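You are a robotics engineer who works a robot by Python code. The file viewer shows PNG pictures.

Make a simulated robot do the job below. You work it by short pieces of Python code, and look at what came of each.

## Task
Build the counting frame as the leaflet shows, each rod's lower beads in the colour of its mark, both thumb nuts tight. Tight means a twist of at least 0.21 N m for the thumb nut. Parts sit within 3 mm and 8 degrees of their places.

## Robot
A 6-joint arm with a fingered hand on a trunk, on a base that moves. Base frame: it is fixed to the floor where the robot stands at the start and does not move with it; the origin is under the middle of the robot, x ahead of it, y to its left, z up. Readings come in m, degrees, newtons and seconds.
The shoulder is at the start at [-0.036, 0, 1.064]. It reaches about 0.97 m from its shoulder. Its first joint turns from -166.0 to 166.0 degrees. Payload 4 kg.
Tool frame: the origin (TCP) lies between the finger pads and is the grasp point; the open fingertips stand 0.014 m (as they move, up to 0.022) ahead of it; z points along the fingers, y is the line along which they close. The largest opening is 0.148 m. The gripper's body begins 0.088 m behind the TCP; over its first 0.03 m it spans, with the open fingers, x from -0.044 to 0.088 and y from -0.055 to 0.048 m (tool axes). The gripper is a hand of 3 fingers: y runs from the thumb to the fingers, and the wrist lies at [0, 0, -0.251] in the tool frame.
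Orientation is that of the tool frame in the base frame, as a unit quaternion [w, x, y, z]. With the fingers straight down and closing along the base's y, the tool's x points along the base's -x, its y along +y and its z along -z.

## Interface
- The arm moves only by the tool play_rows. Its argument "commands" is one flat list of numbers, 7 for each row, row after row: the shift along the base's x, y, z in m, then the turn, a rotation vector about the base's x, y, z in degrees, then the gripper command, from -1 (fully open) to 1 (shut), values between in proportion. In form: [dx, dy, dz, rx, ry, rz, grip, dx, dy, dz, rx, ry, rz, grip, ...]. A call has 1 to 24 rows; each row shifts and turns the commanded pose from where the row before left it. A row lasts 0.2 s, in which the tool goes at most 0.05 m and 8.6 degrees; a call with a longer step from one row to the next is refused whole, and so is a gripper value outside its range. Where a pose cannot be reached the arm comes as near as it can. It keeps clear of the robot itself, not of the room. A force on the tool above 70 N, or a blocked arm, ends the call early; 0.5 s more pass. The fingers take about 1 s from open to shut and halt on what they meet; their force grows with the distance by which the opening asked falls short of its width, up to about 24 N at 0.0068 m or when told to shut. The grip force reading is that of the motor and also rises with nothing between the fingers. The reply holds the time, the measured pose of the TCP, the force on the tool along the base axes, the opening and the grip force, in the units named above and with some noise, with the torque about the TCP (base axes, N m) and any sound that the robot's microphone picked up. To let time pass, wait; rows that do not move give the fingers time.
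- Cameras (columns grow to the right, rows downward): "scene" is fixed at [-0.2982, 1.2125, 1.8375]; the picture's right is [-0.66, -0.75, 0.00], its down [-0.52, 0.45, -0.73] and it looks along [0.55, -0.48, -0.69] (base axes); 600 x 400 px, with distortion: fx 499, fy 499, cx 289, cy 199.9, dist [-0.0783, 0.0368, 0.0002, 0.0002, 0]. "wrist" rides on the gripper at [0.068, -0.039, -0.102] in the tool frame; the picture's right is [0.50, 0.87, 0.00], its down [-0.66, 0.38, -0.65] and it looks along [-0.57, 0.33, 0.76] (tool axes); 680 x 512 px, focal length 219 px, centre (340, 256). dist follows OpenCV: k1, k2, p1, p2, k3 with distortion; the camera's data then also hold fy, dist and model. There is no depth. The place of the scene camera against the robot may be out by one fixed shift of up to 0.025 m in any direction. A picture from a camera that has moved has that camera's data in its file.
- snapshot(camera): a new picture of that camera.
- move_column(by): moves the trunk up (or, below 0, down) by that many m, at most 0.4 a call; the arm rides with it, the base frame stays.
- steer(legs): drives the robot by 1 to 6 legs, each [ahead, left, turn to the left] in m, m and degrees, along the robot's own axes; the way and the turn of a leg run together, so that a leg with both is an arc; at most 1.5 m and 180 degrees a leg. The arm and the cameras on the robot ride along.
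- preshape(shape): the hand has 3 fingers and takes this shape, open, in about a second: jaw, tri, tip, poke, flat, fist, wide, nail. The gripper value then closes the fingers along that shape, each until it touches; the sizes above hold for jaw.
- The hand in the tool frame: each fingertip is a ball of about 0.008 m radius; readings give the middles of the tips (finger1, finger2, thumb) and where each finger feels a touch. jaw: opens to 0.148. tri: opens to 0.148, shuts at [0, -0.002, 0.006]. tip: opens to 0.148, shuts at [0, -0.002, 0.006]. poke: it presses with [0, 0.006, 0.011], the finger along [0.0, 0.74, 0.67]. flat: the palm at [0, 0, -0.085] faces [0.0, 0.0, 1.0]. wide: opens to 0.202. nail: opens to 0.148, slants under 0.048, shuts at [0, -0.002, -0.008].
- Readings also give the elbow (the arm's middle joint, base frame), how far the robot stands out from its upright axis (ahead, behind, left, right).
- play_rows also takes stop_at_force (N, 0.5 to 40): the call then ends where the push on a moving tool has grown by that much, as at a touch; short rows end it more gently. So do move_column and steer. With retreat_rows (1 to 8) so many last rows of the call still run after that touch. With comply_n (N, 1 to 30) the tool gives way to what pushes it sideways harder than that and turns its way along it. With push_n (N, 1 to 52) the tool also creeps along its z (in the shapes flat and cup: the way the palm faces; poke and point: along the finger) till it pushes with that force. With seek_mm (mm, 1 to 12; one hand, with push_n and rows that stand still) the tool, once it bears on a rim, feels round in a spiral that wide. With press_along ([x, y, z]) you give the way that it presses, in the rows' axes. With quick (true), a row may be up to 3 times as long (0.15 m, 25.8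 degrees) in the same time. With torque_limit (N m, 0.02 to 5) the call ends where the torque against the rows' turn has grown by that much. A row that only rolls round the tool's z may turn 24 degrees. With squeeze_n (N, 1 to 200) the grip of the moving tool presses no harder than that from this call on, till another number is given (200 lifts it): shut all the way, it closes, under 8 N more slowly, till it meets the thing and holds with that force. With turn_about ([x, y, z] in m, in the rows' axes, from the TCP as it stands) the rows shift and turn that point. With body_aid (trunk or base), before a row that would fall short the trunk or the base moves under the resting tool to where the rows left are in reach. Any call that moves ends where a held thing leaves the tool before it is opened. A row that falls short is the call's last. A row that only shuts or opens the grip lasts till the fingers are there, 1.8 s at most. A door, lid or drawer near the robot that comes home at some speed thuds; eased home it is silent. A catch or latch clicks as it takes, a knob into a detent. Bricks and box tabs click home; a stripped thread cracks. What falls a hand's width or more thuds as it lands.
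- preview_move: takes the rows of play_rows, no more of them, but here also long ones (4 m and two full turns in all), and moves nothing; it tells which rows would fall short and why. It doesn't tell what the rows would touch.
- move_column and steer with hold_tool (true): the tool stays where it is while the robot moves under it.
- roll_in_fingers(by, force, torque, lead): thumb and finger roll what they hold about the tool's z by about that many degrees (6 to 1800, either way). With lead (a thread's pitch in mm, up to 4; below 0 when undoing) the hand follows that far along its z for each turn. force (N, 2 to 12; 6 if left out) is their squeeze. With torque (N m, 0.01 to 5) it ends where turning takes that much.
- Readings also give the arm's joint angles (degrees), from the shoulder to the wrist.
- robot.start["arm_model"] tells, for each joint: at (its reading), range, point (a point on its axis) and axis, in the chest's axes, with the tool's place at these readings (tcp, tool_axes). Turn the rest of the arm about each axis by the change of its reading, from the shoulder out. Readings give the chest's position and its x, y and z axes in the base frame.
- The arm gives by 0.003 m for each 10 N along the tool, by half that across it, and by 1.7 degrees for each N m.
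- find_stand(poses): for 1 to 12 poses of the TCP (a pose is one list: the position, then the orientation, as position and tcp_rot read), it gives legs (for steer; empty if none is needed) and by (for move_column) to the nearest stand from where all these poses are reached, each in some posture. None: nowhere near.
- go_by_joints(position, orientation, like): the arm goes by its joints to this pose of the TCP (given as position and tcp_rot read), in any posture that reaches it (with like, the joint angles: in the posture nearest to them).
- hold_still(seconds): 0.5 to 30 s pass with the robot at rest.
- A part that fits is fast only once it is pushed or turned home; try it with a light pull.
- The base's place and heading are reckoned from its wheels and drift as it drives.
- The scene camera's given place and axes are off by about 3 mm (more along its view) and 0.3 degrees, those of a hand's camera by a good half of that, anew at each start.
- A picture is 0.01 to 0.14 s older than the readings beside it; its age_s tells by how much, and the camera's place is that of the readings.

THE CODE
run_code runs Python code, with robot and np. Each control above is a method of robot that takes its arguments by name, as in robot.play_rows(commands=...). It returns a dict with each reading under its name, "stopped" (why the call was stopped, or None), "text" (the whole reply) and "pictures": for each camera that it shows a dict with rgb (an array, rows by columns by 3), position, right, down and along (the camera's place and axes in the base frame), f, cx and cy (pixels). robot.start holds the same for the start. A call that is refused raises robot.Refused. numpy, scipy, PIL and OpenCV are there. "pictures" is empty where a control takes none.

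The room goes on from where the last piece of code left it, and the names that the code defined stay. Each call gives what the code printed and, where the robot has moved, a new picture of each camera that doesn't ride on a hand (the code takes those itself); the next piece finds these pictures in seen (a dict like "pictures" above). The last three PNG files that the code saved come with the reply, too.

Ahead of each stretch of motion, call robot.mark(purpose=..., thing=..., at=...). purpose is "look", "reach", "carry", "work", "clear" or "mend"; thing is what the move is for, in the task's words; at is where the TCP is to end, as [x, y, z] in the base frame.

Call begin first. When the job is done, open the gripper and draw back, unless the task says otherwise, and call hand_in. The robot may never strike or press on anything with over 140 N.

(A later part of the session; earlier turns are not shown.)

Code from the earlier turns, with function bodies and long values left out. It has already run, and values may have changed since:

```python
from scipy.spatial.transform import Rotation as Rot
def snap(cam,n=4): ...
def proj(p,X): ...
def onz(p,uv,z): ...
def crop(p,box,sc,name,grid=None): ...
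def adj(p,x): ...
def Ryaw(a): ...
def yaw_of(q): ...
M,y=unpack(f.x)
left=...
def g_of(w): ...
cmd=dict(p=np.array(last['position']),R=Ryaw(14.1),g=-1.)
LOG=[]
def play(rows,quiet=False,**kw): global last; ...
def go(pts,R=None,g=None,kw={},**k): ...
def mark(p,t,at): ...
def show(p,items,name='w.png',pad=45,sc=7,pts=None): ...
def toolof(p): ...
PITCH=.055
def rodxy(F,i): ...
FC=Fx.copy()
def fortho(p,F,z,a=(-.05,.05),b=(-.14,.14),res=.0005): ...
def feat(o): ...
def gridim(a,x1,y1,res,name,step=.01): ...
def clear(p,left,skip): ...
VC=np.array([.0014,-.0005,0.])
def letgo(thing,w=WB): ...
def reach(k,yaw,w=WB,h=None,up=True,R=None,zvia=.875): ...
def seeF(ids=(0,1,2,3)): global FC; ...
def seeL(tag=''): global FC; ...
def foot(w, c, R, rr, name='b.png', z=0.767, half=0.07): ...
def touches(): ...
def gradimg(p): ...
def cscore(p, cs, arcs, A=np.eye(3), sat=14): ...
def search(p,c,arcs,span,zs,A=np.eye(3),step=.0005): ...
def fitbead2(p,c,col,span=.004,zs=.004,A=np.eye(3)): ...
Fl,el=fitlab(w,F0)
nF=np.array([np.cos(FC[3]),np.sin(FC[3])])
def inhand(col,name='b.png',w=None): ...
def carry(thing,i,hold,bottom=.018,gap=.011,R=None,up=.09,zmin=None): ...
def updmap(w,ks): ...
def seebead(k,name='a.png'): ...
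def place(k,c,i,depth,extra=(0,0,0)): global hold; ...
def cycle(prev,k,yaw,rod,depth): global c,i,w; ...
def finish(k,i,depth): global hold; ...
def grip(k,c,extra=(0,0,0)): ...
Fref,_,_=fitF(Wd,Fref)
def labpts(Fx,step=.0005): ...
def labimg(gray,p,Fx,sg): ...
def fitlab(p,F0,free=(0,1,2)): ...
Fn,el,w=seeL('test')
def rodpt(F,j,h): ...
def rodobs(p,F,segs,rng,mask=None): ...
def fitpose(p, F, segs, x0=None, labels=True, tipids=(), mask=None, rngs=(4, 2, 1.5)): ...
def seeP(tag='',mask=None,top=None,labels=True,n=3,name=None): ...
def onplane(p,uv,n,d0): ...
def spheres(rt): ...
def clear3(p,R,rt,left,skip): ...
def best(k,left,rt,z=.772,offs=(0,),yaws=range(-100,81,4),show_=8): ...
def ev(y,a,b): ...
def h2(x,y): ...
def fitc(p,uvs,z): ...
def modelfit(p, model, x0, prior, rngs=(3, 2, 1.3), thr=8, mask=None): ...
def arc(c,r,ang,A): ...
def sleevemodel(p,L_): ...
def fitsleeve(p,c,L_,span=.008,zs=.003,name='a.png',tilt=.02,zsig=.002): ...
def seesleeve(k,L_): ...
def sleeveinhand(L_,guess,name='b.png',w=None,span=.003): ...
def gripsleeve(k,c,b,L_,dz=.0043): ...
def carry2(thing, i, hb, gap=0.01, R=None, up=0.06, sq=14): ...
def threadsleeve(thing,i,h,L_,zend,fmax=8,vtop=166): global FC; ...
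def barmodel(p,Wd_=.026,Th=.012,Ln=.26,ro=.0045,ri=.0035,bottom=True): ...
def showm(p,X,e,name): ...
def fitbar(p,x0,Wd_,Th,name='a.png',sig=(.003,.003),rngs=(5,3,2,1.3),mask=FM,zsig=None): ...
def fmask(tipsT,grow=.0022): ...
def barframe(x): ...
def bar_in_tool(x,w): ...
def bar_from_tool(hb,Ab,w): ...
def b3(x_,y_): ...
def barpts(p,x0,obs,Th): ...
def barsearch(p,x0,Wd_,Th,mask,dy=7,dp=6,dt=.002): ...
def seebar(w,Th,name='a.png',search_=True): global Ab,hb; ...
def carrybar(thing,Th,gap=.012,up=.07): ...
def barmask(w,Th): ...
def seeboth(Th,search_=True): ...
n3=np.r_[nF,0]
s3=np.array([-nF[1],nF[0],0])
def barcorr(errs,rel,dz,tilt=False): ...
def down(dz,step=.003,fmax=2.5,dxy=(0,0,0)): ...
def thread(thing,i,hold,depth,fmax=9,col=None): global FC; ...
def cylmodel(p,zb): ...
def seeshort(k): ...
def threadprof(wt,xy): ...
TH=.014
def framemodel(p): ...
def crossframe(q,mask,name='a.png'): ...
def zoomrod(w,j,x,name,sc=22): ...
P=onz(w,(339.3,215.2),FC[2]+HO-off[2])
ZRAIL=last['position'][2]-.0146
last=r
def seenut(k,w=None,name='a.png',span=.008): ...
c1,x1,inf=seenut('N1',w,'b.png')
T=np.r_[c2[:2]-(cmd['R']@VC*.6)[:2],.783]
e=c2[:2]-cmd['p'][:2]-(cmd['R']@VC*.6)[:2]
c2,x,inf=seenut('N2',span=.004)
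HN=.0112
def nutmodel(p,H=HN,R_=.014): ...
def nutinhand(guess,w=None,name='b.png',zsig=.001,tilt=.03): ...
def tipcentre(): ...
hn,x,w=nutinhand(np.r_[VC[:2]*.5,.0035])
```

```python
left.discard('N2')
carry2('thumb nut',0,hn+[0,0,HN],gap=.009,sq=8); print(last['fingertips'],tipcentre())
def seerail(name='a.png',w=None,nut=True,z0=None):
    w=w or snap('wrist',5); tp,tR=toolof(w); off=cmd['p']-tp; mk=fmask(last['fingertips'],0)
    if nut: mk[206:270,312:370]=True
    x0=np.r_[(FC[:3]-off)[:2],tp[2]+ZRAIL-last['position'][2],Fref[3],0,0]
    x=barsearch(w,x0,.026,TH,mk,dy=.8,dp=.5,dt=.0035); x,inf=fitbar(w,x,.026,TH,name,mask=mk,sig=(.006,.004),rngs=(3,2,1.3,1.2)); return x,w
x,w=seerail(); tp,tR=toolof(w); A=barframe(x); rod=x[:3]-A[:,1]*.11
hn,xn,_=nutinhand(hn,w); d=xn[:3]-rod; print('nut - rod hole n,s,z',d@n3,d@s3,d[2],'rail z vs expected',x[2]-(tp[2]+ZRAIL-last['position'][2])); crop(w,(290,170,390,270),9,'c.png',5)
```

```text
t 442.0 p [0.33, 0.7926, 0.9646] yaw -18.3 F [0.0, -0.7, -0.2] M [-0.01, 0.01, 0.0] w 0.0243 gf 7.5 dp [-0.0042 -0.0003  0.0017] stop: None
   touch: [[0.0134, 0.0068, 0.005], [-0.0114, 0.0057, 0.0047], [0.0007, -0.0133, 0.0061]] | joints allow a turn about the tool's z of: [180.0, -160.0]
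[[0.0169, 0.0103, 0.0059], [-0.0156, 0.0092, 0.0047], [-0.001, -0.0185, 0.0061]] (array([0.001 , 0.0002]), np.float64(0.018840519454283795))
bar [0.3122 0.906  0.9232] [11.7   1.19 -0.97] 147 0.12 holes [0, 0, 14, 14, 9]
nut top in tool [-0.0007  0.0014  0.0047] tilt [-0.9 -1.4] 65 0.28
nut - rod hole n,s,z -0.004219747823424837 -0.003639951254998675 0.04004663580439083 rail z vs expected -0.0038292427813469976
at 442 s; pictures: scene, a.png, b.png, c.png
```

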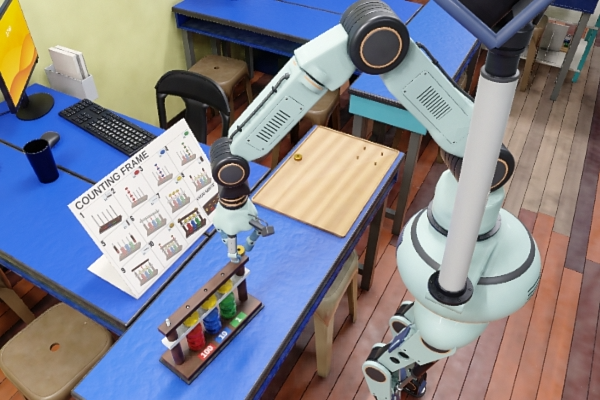

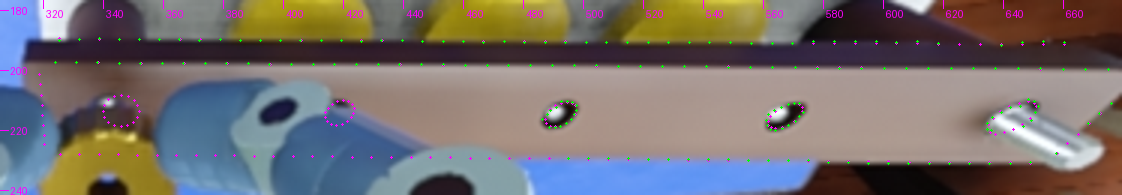

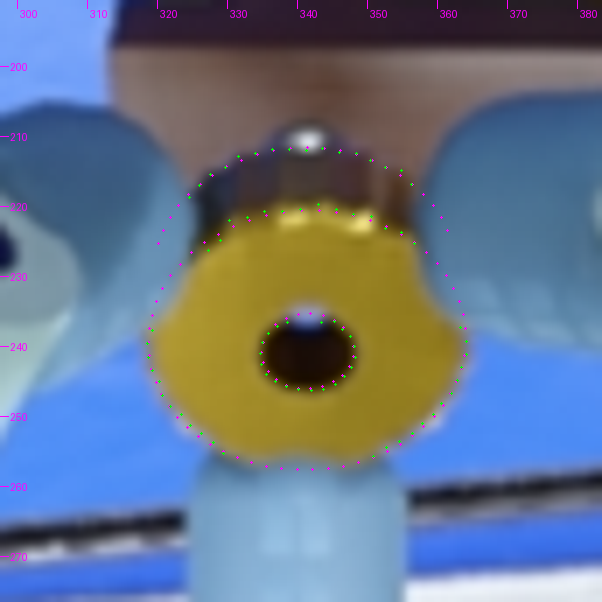

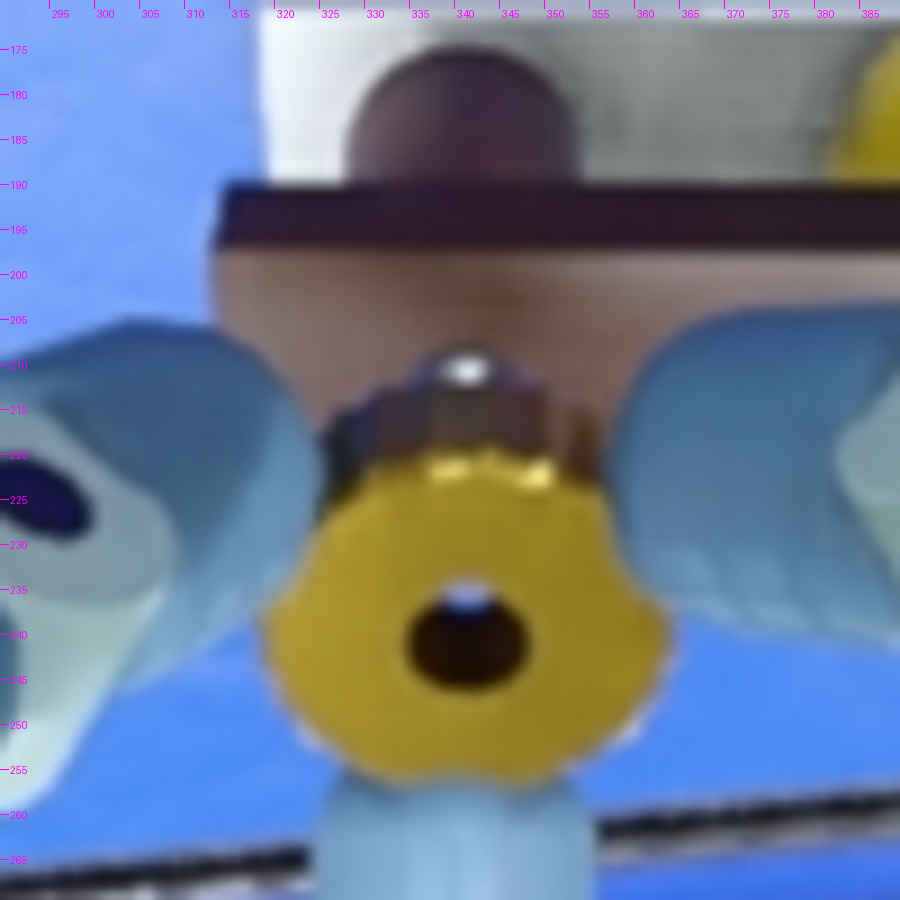

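```python
def railfit(w,j,name='a.png',nut=True,dz=0):
    tp,tR=toolof(w); off=cmd['p']-tp; mk=fmask(last['fingertips'],0); zr=tp[2]+ZRAIL+dz-w['tcp'][2]
    if nut: mk[210:270,312:370]=True
    x0=np.r_[(FC[:3]-off)[:2],zr,Fref[3],0,0]; mb=barmodel(w,.026,TH); X0=mb(np.zeros(6))[0]; keep=np.abs(X0[:,1]-PITCH*(j-2))<.125
    def m(y):
        X,T_,wt=mb(np.r_[y[:2],zr,y[2],y[3],0]); return X[keep],T_[keep],wt[keep]
    best_=None
    for a in(-.003,0,.003):
        for b in(-.003,0,.003):
            y,inf=modelfit(w,m,np.r_[x0[:2]+a*nF+b*s3[:2],x0[3],0],lambda y:[y[3]/.01*.3],rngs=(3,2,1.3),mask=mk)
            if best_ is None or inf['n']>best_[1]['n']: best_=(y,inf)
    y,inf=best_; showm(w,m(y)[0],inf['e'],name); x=np.r_[y[:2],zr,y[2],y[3],0]; A=barframe(x); print('rail yaw,tilt',np.degrees(y[2:]).round(2),inf['n'],inf['med'])
    return x[:3]+A[:,1]*PITCH*(j-2)
w=snap('wrist',6); tp,tR=toolof(w); rod=railfit(w,0)
hn,xn,_=nutinhand(np.r_[hn[:2],.0033],w,zsig=.00005); d=xn[:3]-rod; print('nut - rod n,s,z',d@n3,d@s3,d[2])
zr=rod[2]; P=np.ravel(onz(w,(341.4,208.3),zr))+.0045*n3; print('from hole edge',(xn[:3]-P)@n3,(xn[:3]-P)@s3)
Fl,el=fitlab(adj(w,np.r_[(Fref-FC)[:3]+cmd['p']-tp,0,0,0]),Fref); print('labels',Fl-Fref,el); Pl=np.r_[rodxy(FC+(Fl-Fref),0),0]-(cmd['p']-tp); print('from labels',(xn[:3]-Pl)@n3,(xn[:3]-Pl)@s3, 'tool z',tR[:,2])
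```

```text
Traceback (most recent call last):
  File "code125", line 14, in <module>
    w=snap('wrist',6); tp,tR=toolof(w); rod=railfit(w,0)
                                            ~~~~~~~^^^^^
  File "code125", line 2, in railfit
    tp,tR=toolof(w); off=cmd['p']-tp; mk=fmask(last['fingertips'],0); zr=tp[2]+ZRAIL+dz-w['tcp'][2]
                                                                                        ~^^^^^^^
KeyError: 'tcp'
at 442 s; pictures: none, as the robot has not moved
```

```python
_snap=snap
def snap(cam,n=4):
    p=_snap(cam,n); p.setdefault('tcp',np.array(last['position'])); return p
w=snap('wrist',6); tp,tR=toolof(w); rod=railfit(w,0)
hn,xn,_=nutinhand(np.r_[hn[:2],.0033],w,zsig=.00005); d=xn[:3]-rod; print('nut - rod n,s,z',d@n3,d@s3,d[2])
zr=rod[2]; P=np.ravel(onz(w,(341.4,208.3),zr))+.0045*n3; print('from hole edge',(xn[:3]-P)@n3,(xn[:3]-P)@s3)
Fl,el=fitlab(adj(w,np.r_[(Fref-FC)[:3]+cmd['p']-tp,0,0,0]),Fref); print('labels',Fl-Fref,el); Pl=np.r_[rodxy(FC+(Fl-Fref),0),0]-(cmd['p']-tp); print('from labels',(xn[:3]-Pl)@n3,(xn[:3]-Pl)@s3, 'tool z',tR[:,2])
```

```text
rail yaw,tilt [14.02  6.  ] 60 0.19
nut top in tool [-0.0007  0.0014  0.0047] tilt [-1.1 -1.3] 66 0.27
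nut - rod n,s,z -0.006759051354988747 0.002355707999849607 0.04544248027585318
from hole edge -0.007190772180111374 -0.00021992868258618689
labels [0.0026 0.0019 0.0011 0.    ] 0.42405826827506793
from labels -0.0014214215411829205 -0.0013344276019696358 tool z [ 0.0004  0.0017 -1.    ]
at 442 s; pictures: a.png, b.png
```

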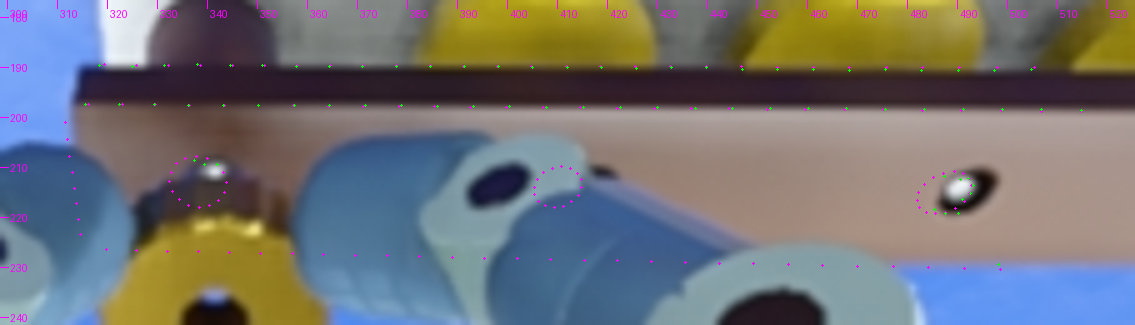

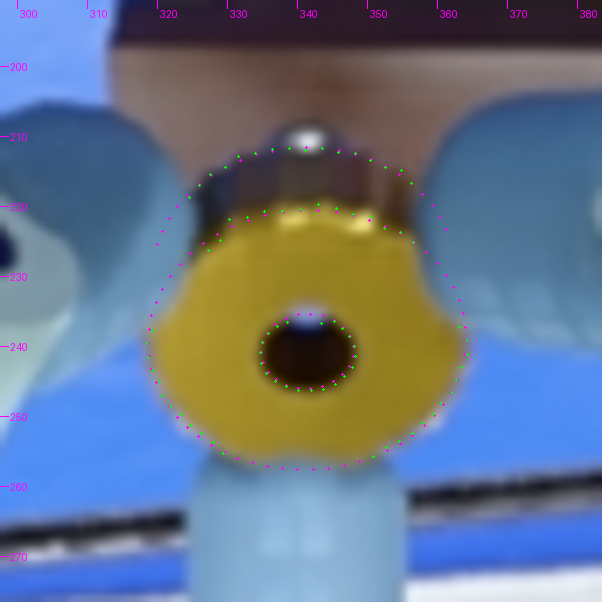

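```python
zr=tp[2]+ZRAIL-last['position'][2]; print('rail below TCP',tp[2]-zr)
def edge_v(w,u0,u1,v0,v1):
    g=w['rgb'].astype(float).mean(2)[v0:v1,u0:u1].mean(1); d=np.abs(np.diff(g)); k=d.argmax(); ks=np.arange(max(k-1,0),min(k+2,len(d))); return v0+.5+(d[ks]*ks).sum()/d[ks].sum()
ve=edge_v(w,330,352,193,202); vb=edge_v(w,330,352,186,194); print(ve,vb)
uvn=proj(w,xn[:3])[0]; print(uvn)
for zn in(.0026,.0031,.004,.0047):
    N=np.ravel(onz(w,uvn,tp[2]-zn)); E=np.ravel(onz(w,(341.4,ve),zr))+.013*n3; B=np.ravel(onz(w,(341.4,vb),zr-TH))+.013*n3; Hh=np.ravel(onz(w,(341.4,208.3),zr))+.0045*n3
    print(zn,'nut in tool',tR.T@(N-tp),'n err: top edge %.4f bottom edge %.4f hole %.4f'%((N-E)@n3,(N-B)@n3,(N-Hh)@n3),'s %.4f'%((N-Hh)@s3))
print('rail end', (np.ravel(onz(w,(313.0,200),zr))+.02*s3-N)@s3)
# scale check of rail height from hole spacing
for dz in(-.002,0,.002):
    a,b_,c_=[np.ravel(onz(w,uv,zr+dz)) for uv in((341.4,213),(492,214.3),(567.7,214.8))]; print(dz,np.linalg.norm(a-b_),np.linalg.norm(a-c_))
```

```text
rail below TCP 0.03859999999999997
197.52916666666667 189.54010025062655
[341.4536 240.8087]
0.0026 nut in tool [0.0006 0.0007 0.0026] n err: top edge -0.0027 bottom edge -0.0032 hole -0.0025 s -0.0001
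0.0031 nut in tool [0.0003 0.0009 0.0031] n err: top edge -0.0024 bottom edge -0.0028 hole -0.0021 s -0.0001
0.004 nut in tool [-0.0003  0.0012  0.004 ] n err: top edge -0.0017 bottom edge -0.0021 hole -0.0015 s -0.0001
0.0047 nut in tool [-0.0007  0.0015  0.0047] n err: top edge -0.0012 bottom edge -0.0016 hole -0.0009 s -0.0001
rail end 0.00030153559599245083
-0.002 0.11139043636922832 0.16766394393861708
0 0.1098276663363637 0.1653116756854373
0.002 0.10826489630349889 0.1629594074322575
at 442 s; pictures: none, as the robot has not moved
```

```python
def nuterr(w,uh,vwin,zn=.0031):
    tp,tR=toolof(w); zr=tp[2]+ZRAIL-last['position'][2]
    h,xn,_=nutinhand(np.r_[hn[:2],zn],w); uvn=proj(w,xn[:3])[0]; N=np.ravel(onz(w,uvn,tp[2]-zn))
    v0=int(proj(w,np.r_[N[:2]-.013*nF,zr])[0][1]); ve=edge_v(w,330,352,v0-3,v0+5); E=np.ravel(onz(w,(341.4,ve),zr))+.013*n3
    print('rail below',round(tp[2]-zr,4),'edge v',v0,round(ve,1),'nut uv',uvn,'n err %.4f'%((N-E)@n3))
    return N,E,zr
mark('work','thumb nut',np.r_[cmd['p'][:2]+.0023*nF,cmd['p'][2]-.024])
play([np.r_[.0017*nF,-.002,0,0,0,1],np.r_[.0006*nF,-.002,0,0,0,1]],stop_at_force=3)
w=snap('wrist',6); N,E,zr=nuterr(w,0,0); crop(w,(290,170,390,270),9,'c.png',5)
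```

```text
t 442.9 p [0.3331, 0.7934, 0.9608] yaw -18.3 F [0.5, -0.1, -0.8] M [0.01, 0.01, -0.02] w 0.0243 gf 8.5 dp [-0.0034  0.      0.0019] stop: None
   touch: [[0.0128, 0.0074, 0.0051], [-0.0124, 0.0055, 0.0047], [0.0002, -0.0126, 0.0056]] | joints allow a turn about the tool's z of: [180.0, -160.0]
nut top in tool [-0.0004  0.0013  0.0043] tilt [-1.9 -1.4] 63 0.31
rail below 0.0348 edge v 196 194.3 nut uv [341.4909 240.7283] n err 0.0017
at 443 s; pictures: scene, b.png, c.png
```

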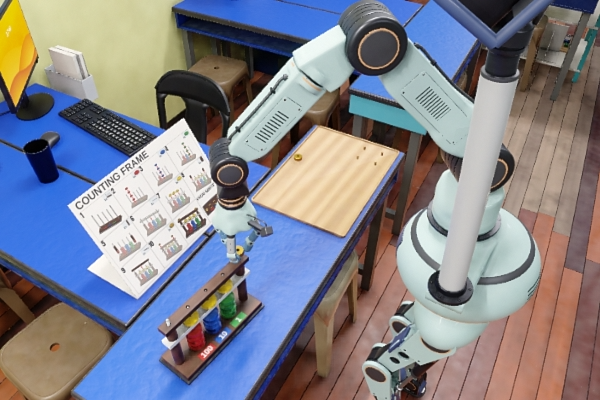

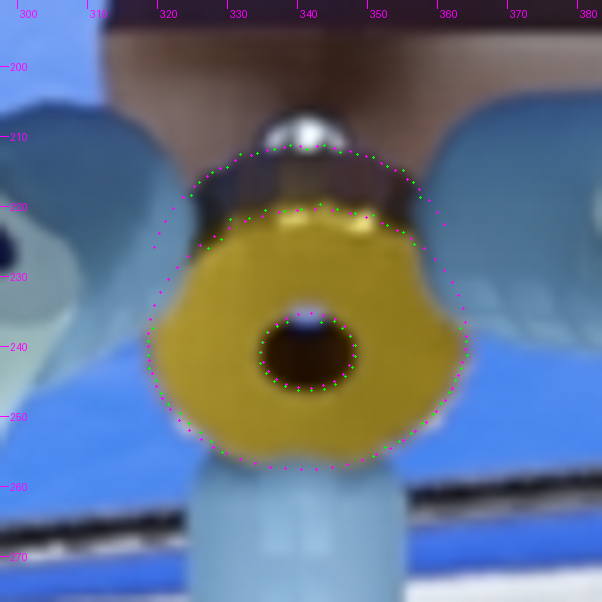

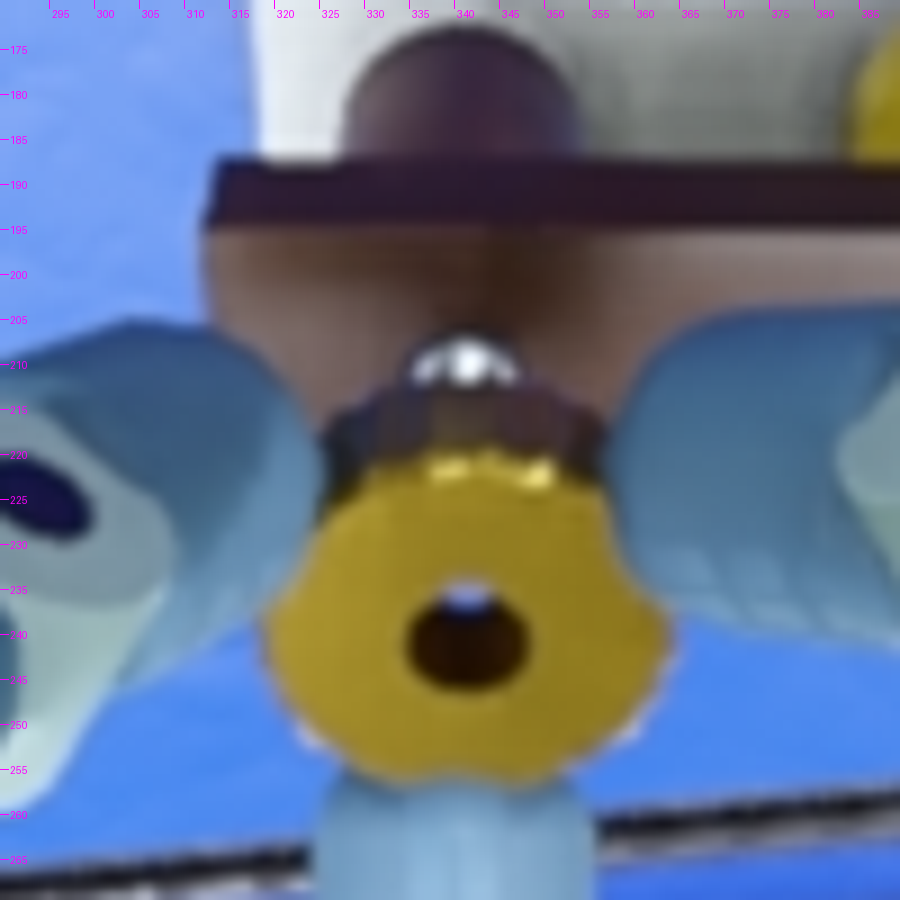

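```python
down(.008,step=.002,fmax=2.5,dxy=-.0012*n3)
w=snap('wrist',6); N,E,zr=nuterr(w,0,0); crop(w,(290,170,390,270),9,'c.png',5); print(last['fingertips'])
```

```text
t 444.4 p [0.3309, 0.7931, 0.9554] yaw -18.3 F [0.8, -0.2, 0.4] M [-0.02, -0.04, 0.02] w 0.0243 gf 8.1 dp [-0.0044 -0.      0.0019] stop: stopped in row 4: the force on the tool changed by as much as was asked; the commanded pose now lies on the row's line, as far along as the tool got
   touch: [[0.0128, 0.0069, 0.005], [-0.0114, 0.0055, 0.0051], [0.0001, -0.0121, 0.0068]] | joints allow a turn about the tool's z of: [180.0, -160.0] | stopped in row 4: the force on the tool changed by as much as was asked; the commanded pose now lies on the row's line, as far along as the tool got
nut top in tool [0.0001 0.0008 0.0034] tilt [-0.9  0.1] 57 0.27
rail below 0.0294 edge v 200 201.5 nut uv [341.2693 240.7567] n err -0.0007
[[0.0169, 0.0103, 0.0054], [-0.0156, 0.0092, 0.0047], [-0.001, -0.0185, 0.0061]]
at 444 s; pictures: scene, b.png, c.png
```

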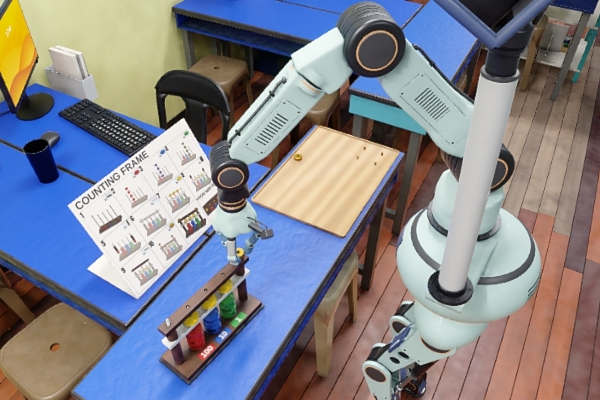

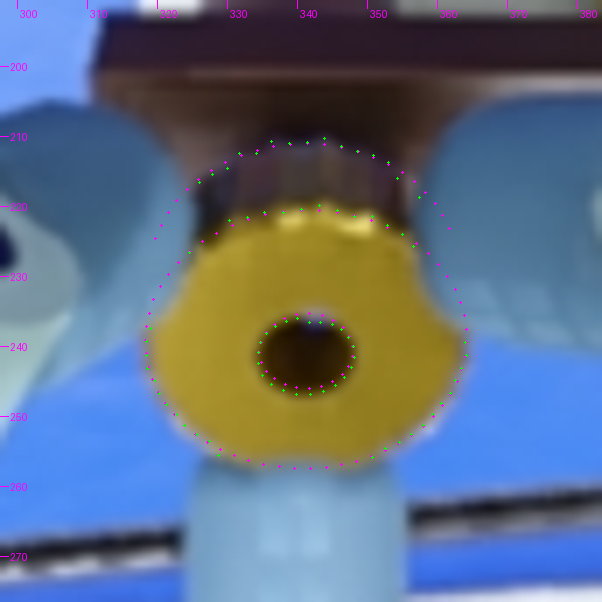

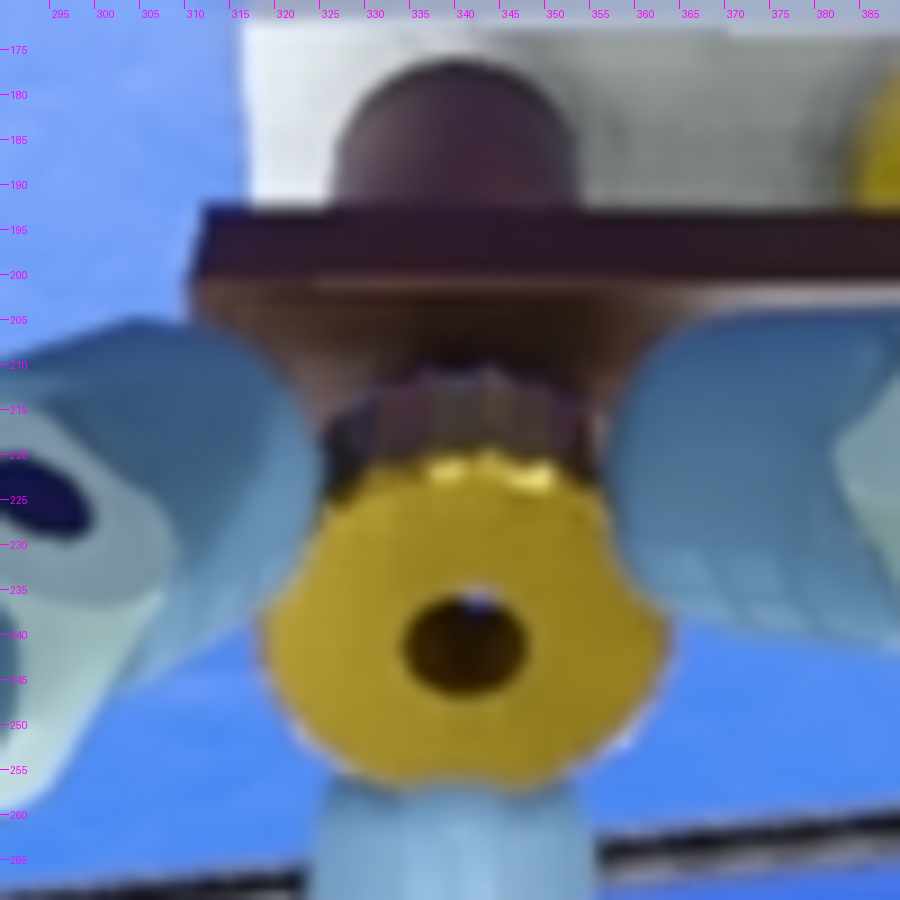

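```python
z0=last['position'][2]; pc=cmd['p'].copy(); Rc=cmd['R'].copy()
r=play([[0,0,0,0,0,-21,1]]*8,push_n=2.5,torque_limit=.15); print('advance',z0-last['position'][2]); print(last['fingertips'],last['text'].split('joint angles')[1][:60])
w=snap('wrist',4); crop(w,(240,130,440,300),5,'c.png',10)
```

```text
t 446.5 p [0.3322, 0.7943, 0.9497] yaw 173.7 F [1.9, 0.8, 0.2] M [0.02, -0.03, 0.01] w 0.0238 gf 8.5 dp [0. 0. 0.] stop: None
   touch: [[0.0134, 0.0065, 0.0057], [-0.0111, 0.0062, 0.0056], [0.0013, -0.0139, 0.0055]] | joints allow a turn about the tool's z of: [10.0, -330.0]
advance 0.005700000000000038
[[0.0169, 0.0103, 0.0054], [-0.0156, 0.0092, 0.0047], [-0.001, -0.0185, 0.0061]] : [-42.6, 35.2, 0.0, 101.3, -3.8, 40.6, 155.9]
elbow: [0.204
at 446 s; pictures: scene, c.png
```

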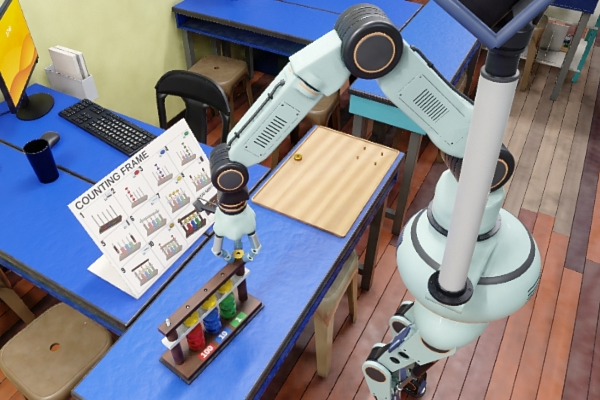

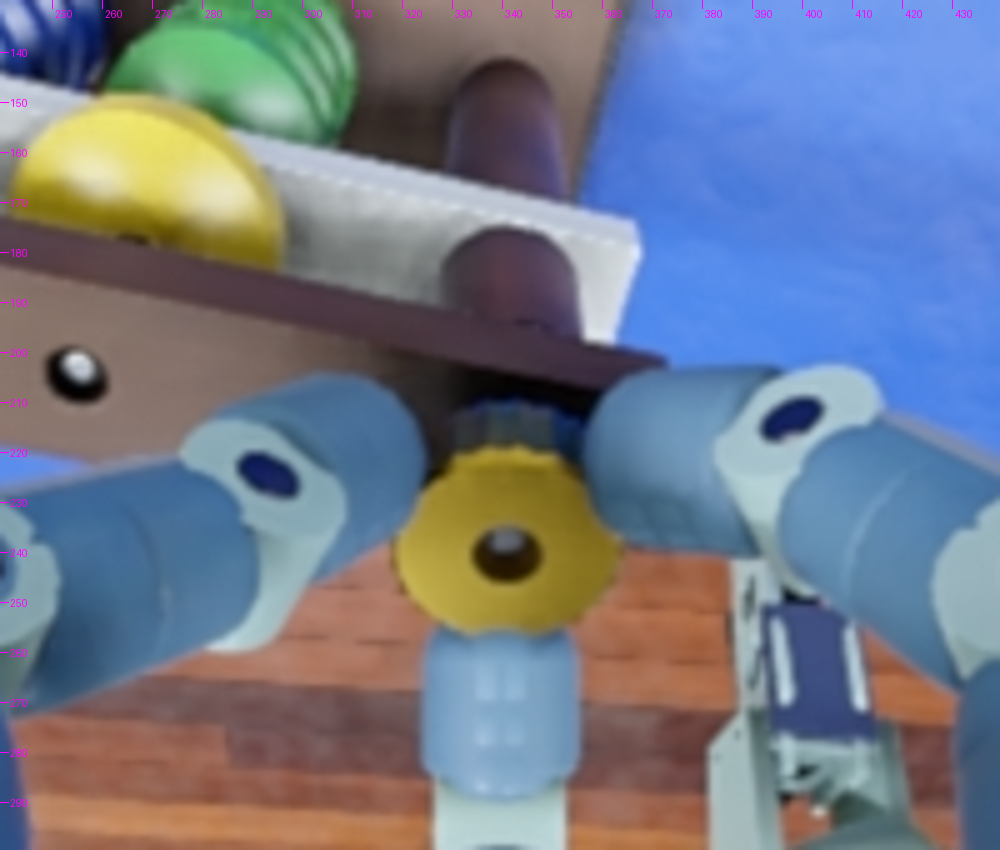

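```python
cmd['p']=np.r_[pc[:2],last['position'][2]-.0019]
down(.007,step=.0015,fmax=2.5); print('gap to rail',last['position'][2]-.0146-ZRAIL)
w=snap('wrist',4); crop(w,(290,170,390,270),9,'c.png',5); s=snap('scene',4); crop(s,(200,220,280,300),10,'b.png',10)
```

```text
t 447.9 p [0.3313, 0.7951, 0.9462] yaw 173.9 F [2.5, 3.1, -1.4] M [0.02, -0.05, -0.02] w 0.0237 gf 8.1 dp [-0.004   0.002   0.0019] stop: stopped in row 4: the force on the tool changed by as much as was asked; the commanded pose now lies on the row's line, as far along as the tool got
   touch: [[0.0134, 0.0052, 0.0056], [-0.0108, 0.0045, 0.005], [0.0004, -0.0137, 0.0055]] | joints allow a turn about the tool's z of: [10.0, -330.0] | stopped in row 4: the force on the tool changed by as much as was asked; the commanded pose now lies on the row's line, as far along as the tool got
gap to rail 0.005600000000000049
at 448 s; pictures: scene, c.png, b.png
```

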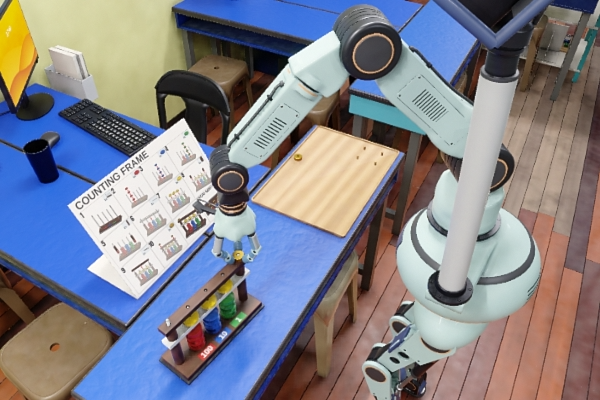

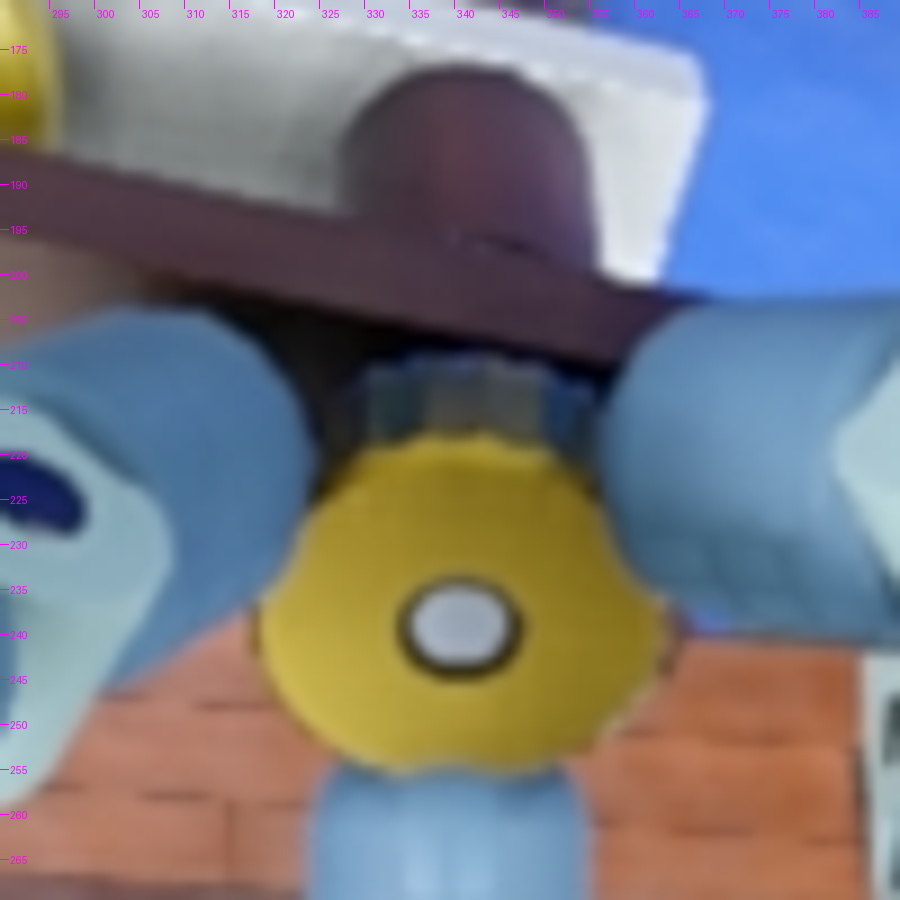

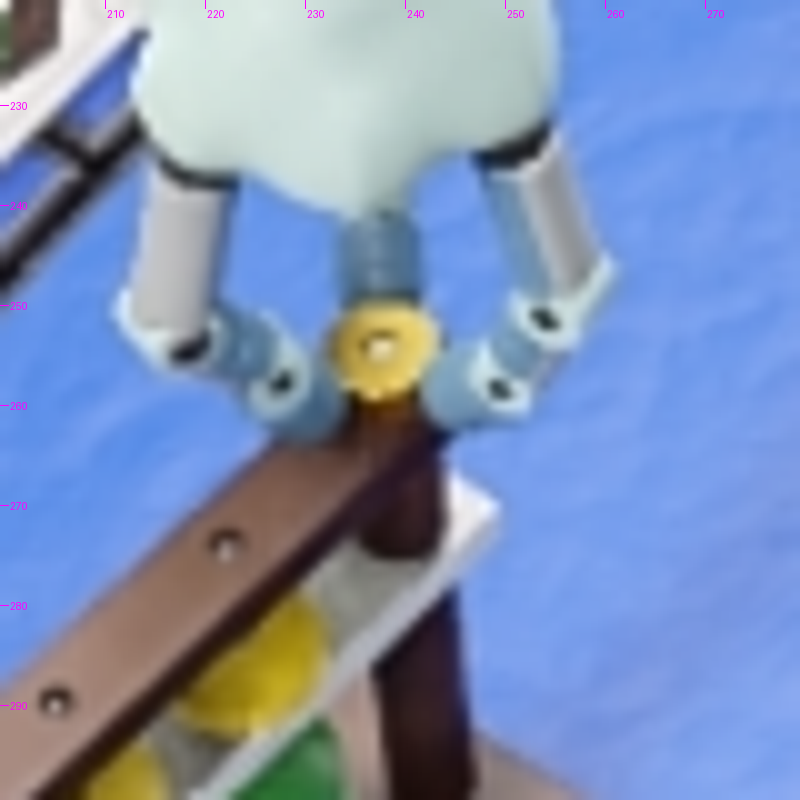

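```python
play([[.0005,.0007,0,0,0,0,1]],quiet=True); z0=last['position'][2]; print(last['position'],last['force'])
def roll(by,**k):
    global last
    r=robot.roll_in_fingers(by=by,**k); last=r; LOG.append(r); print(r['text']); return r
r=roll(360,force=8,torque=.3,lead=1.25)
w=snap('wrist',4); crop(w,(290,170,390,270),9,'c.png',5); s=snap('scene',4); crop(s,(200,220,280,300),10,'b.png',10)
```

```text
[0.3315, 0.7953, 0.9459] [0.6, 0.4, 0.6]
time_s: 483.3
position: [0.332, 0.7933, 0.9441]
tcp_rot: [0.001, 0.052, 0.999, -0.001]
force: [0.3, 0.2, -0.2]
mean force: [0.07, -0.09, 0.07]
moment: [-0.02, 0.03, -0.01]
width: 0.0337
gripper_force: 0.1
shape: tip
fingertips: [[0.0209, 0.0119, 0.0056], [-0.0217, 0.0131, 0.0065], [0.0005, -0.0253, 0.0053]]
joint angles: [-42.7, 36.0, 0.0, 101.1, -4.5, 40.2, -23.9]
elbow: [0.205, 0.5809, 1.4343]
trunk travel left (down, up): [-0.315, 0.002]
robot x, y, heading: [0.0539, 0.3644, 14.1]
stands out: [0.439, 0.26, 0.409, 0.26]
chest position: [0.0202, 0.359, 1.1699]
chest axes: [[0.9672, 0.2437, -0.0711], [-0.2443, 0.9697, 0.0], [0.069, 0.0174, 0.9975]]
stops so far: 1
fingers rolled: 360.0
strokes: 4
at 483 s; pictures: scene, c.png, b.png
```

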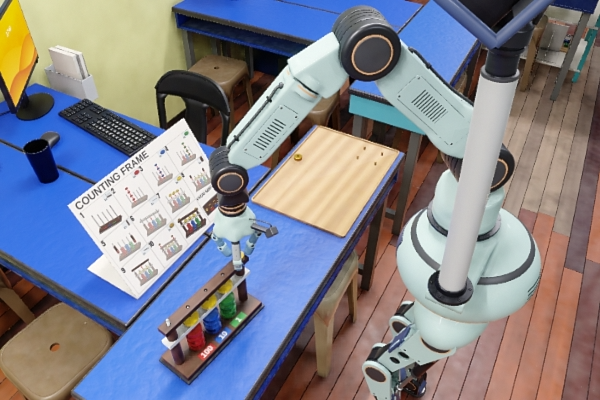

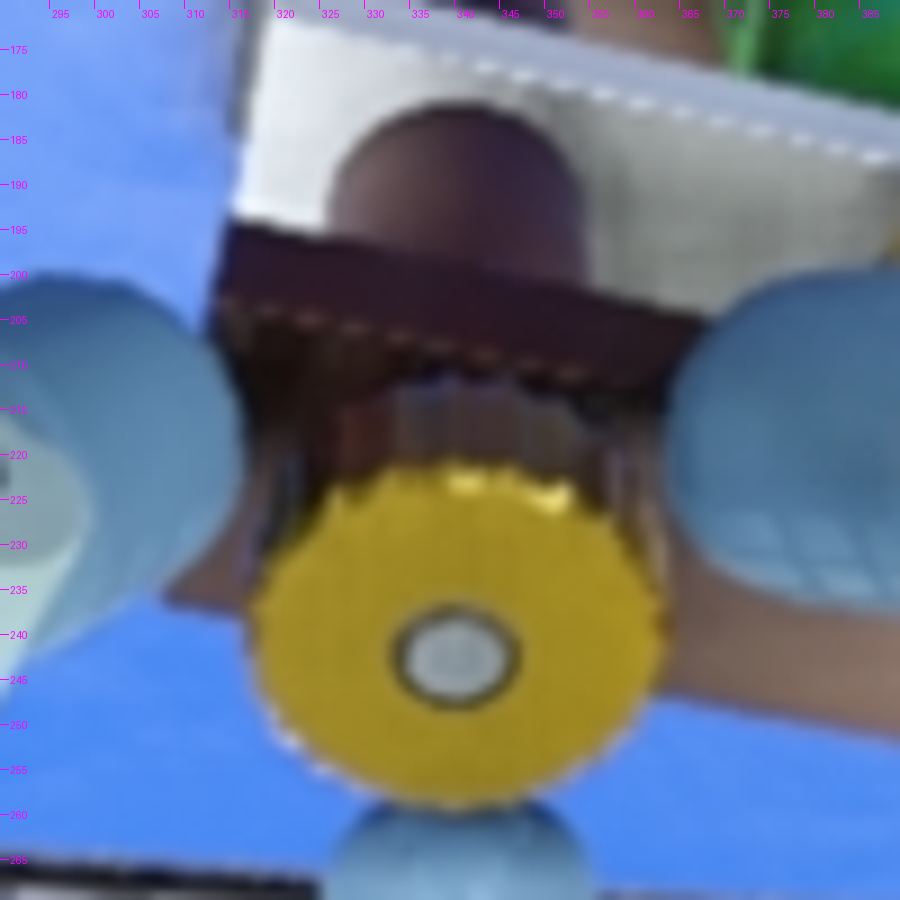

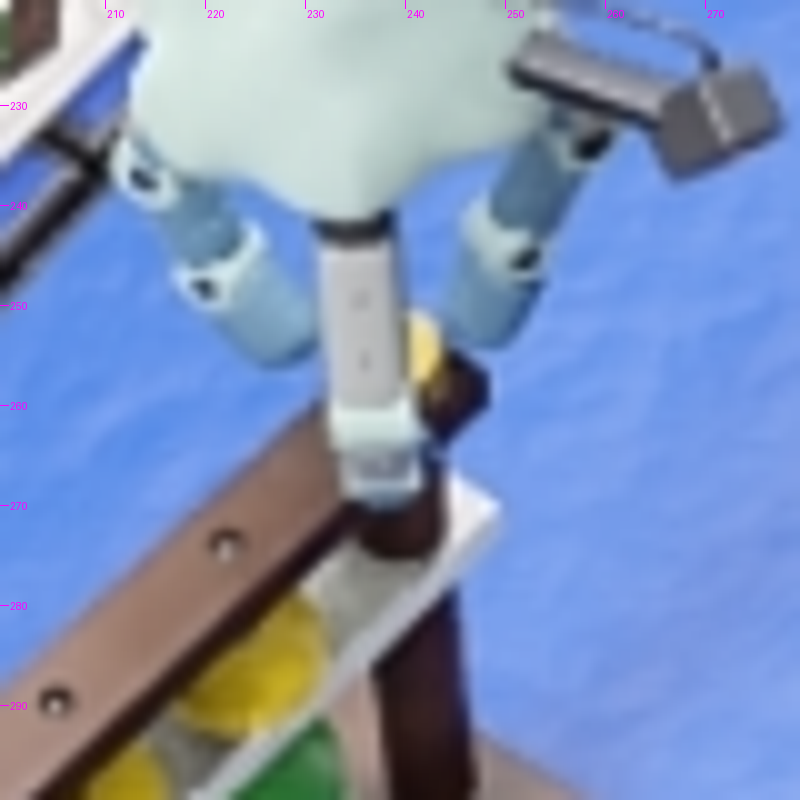

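```python
cmd['R']=Ryaw(yaw_of(last['tcp_rot'])); cmd['p']=np.array(last['position'])+[.004,-.0005,-.0019]; cmd['g']=g_of(.034)
def nutview(name='c.png',n=6,box=(305,195,375,275)):
    w=snap('wrist',n); crop(w,box,12,name,5); return w
tp,tR=toolof(w); P=np.ravel(onz(w,(340.4,242.3),tp[2]+(ZRAIL+.0168-last['position'][2]))); print('axis in tool',tR.T@(P-tp))
def j7(): return float(last['text'].split('joint angles: [')[1].split(']')[0].split(',')[-1])
def unwind(to=-164,d=(0,0,0),wo=.036):
    a=j7()-to; n=int(np.ceil(a/23.5)); rows=[]
    if cmd['g']>.9: rows.append([0,0,0,0,0,0,g_of(wo)])
    rows+=[[0,0,0,0,0,a/n,g_of(wo)]]*n
    if np.linalg.norm(d)>0: rows.append([*d,0,0,0,g_of(wo)])
    return play(rows,quiet=True)
def stroke(sq=8,push=3,tl=.15,to=164,step=23.5):
    play([[0,0,0,0,0,0,1]],squeeze_n=sq,quiet=True); print('closed',last['position'],last['force'],last['width'],tipcentre()[0])
    a0=j7(); a=to-a0; n=int(np.ceil(a/step)); z0=last['position'][2]; kw=dict(push_n=push) if push else {}
    play([[0,0,0,0,0,-a/n,1]]*n,torque_limit=tl,**kw); print('turned',round(j7()-a0,1),'advance',round(z0-last['position'][2],4),'gap',round(last['position'][2]-.0146-ZRAIL,4))
unwind(); print(j7(),last['position']); w=nutview('b.png')
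stroke(); w=nutview()
```

```text
axis in tool [0.0002 0.0002 0.0013]
-164.3 [0.3321, 0.7936, 0.9441]
closed [0.3318, 0.7938, 0.9438] [-0.4, 1.1, -0.5] 0.0232 [-0.0003  0.0008]
t 489.4 p [0.3323, 0.7951, 0.9412] yaw 165.8 F [-0.4, 1.0, 2.4] M [0.02, 0.01, -0.02] w 0.0231 gf 5.3 dp [0. 0. 0.] stop: None
   touch: [[0.0114, 0.0079, 0.0049], [-0.012, 0.008, 0.0065], [-0.0003, -0.0126, 0.006]] | joints allow a turn about the tool's z of: [10.0, -330.0]
turned 327.5 advance 0.0026 gap 0.0006
at 489 s; pictures: scene, b.png, c.png
```

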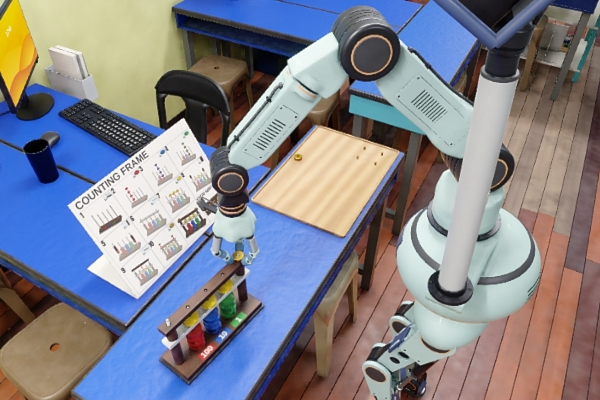

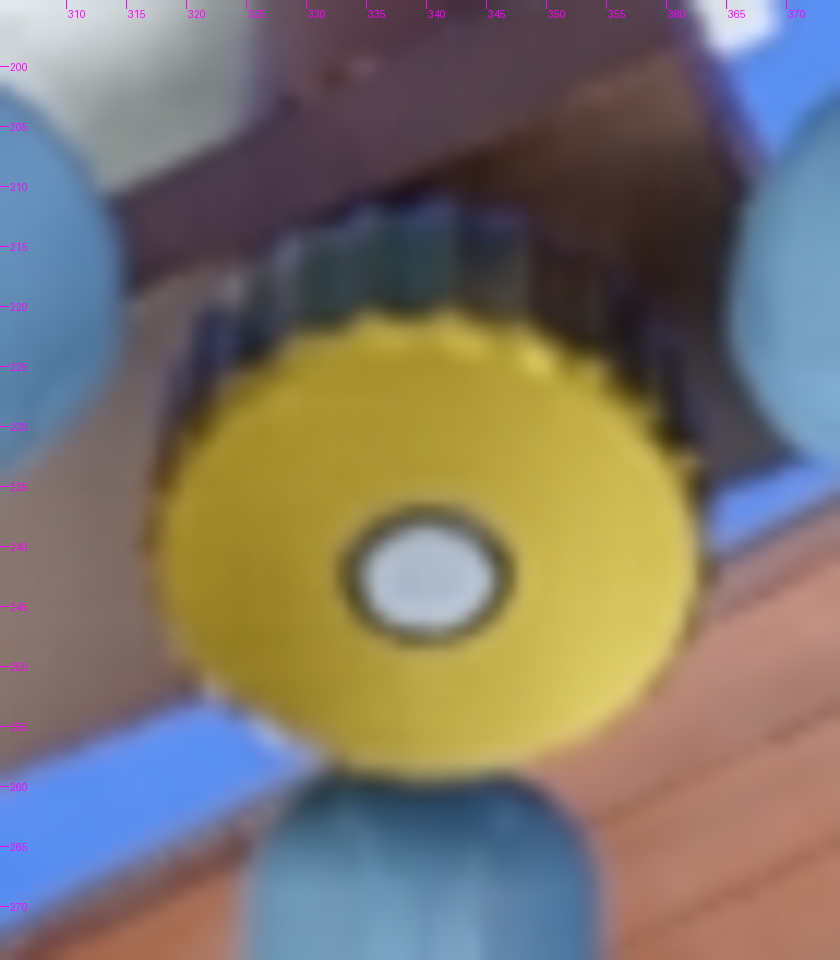

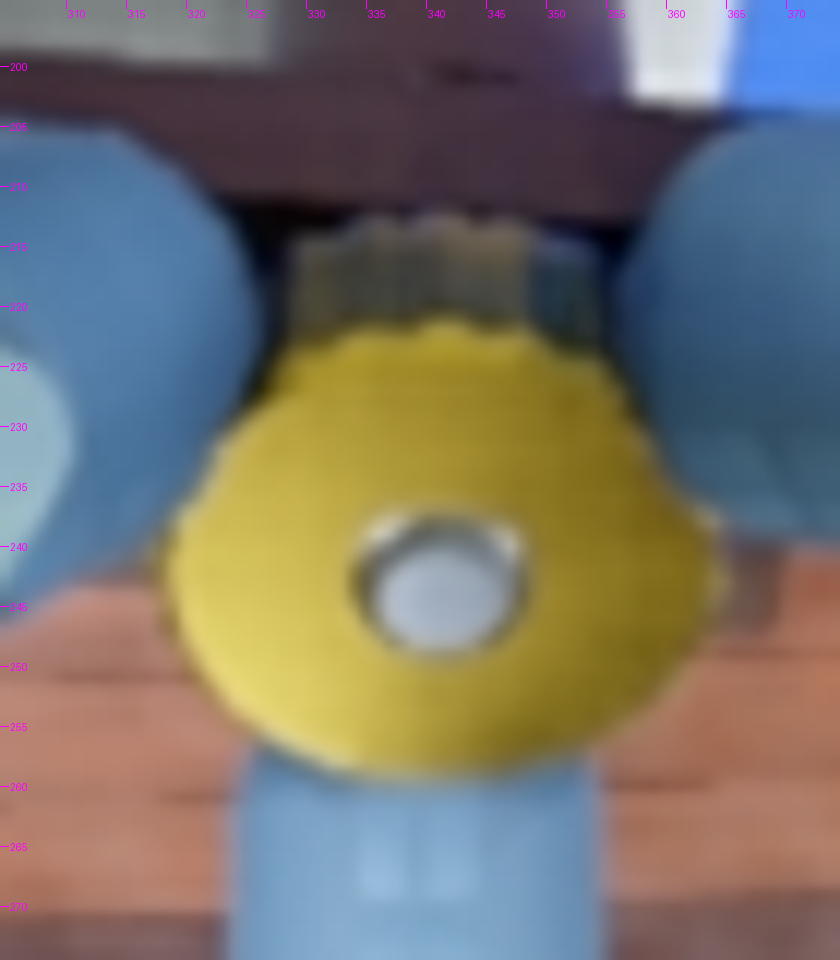

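```python
def regrip(zm,to=-164,wo=.036):
    # open, wind back while rising to the measured height zm
    a=j7()-to; n=int(np.ceil(a/23.5)); dz=zm-last['position'][2]
    rows=[[0,0,0,0,0,0,g_of(wo)]]+([[0,0,dz,0,0,0,g_of(wo)]] if abs(dz)>.0005 else [])+[[0,0,0,0,0,a/n,g_of(wo)]]*n
    play(rows,quiet=True); print('regrip',last['position'],j7())
mark('work','thumb nut',[.332,.7945,.9413])
regrip(.9447); w=nutview('b.png')
stroke(push=2.5,tl=.12); w=nutview()
```

```text
regrip [0.3342, 0.7944, 0.9433] -164.2
closed [0.3341, 0.7946, 0.9431] [0.9, 1.9, -0.1] 0.0206 [0.0003 0.001 ]
t 498.2 p [0.3336, 0.7962, 0.9431] yaw 165.4 F [0.1, 0.4, 2.8] M [-0.03, 0.03, 0.03] w 0.02 gf 8.1 dp [0. 0. 0.] stop: None
   touch: [[0.0113, 0.0071, 0.0052], [-0.0111, 0.0074, 0.0057], [-0.0002, -0.0132, 0.0064]] | joints allow a turn about the tool's z of: [10.0, -330.0]
turned 327.7 advance 0.0 gap 0.0025
at 498 s; pictures: scene, b.png, c.png
```

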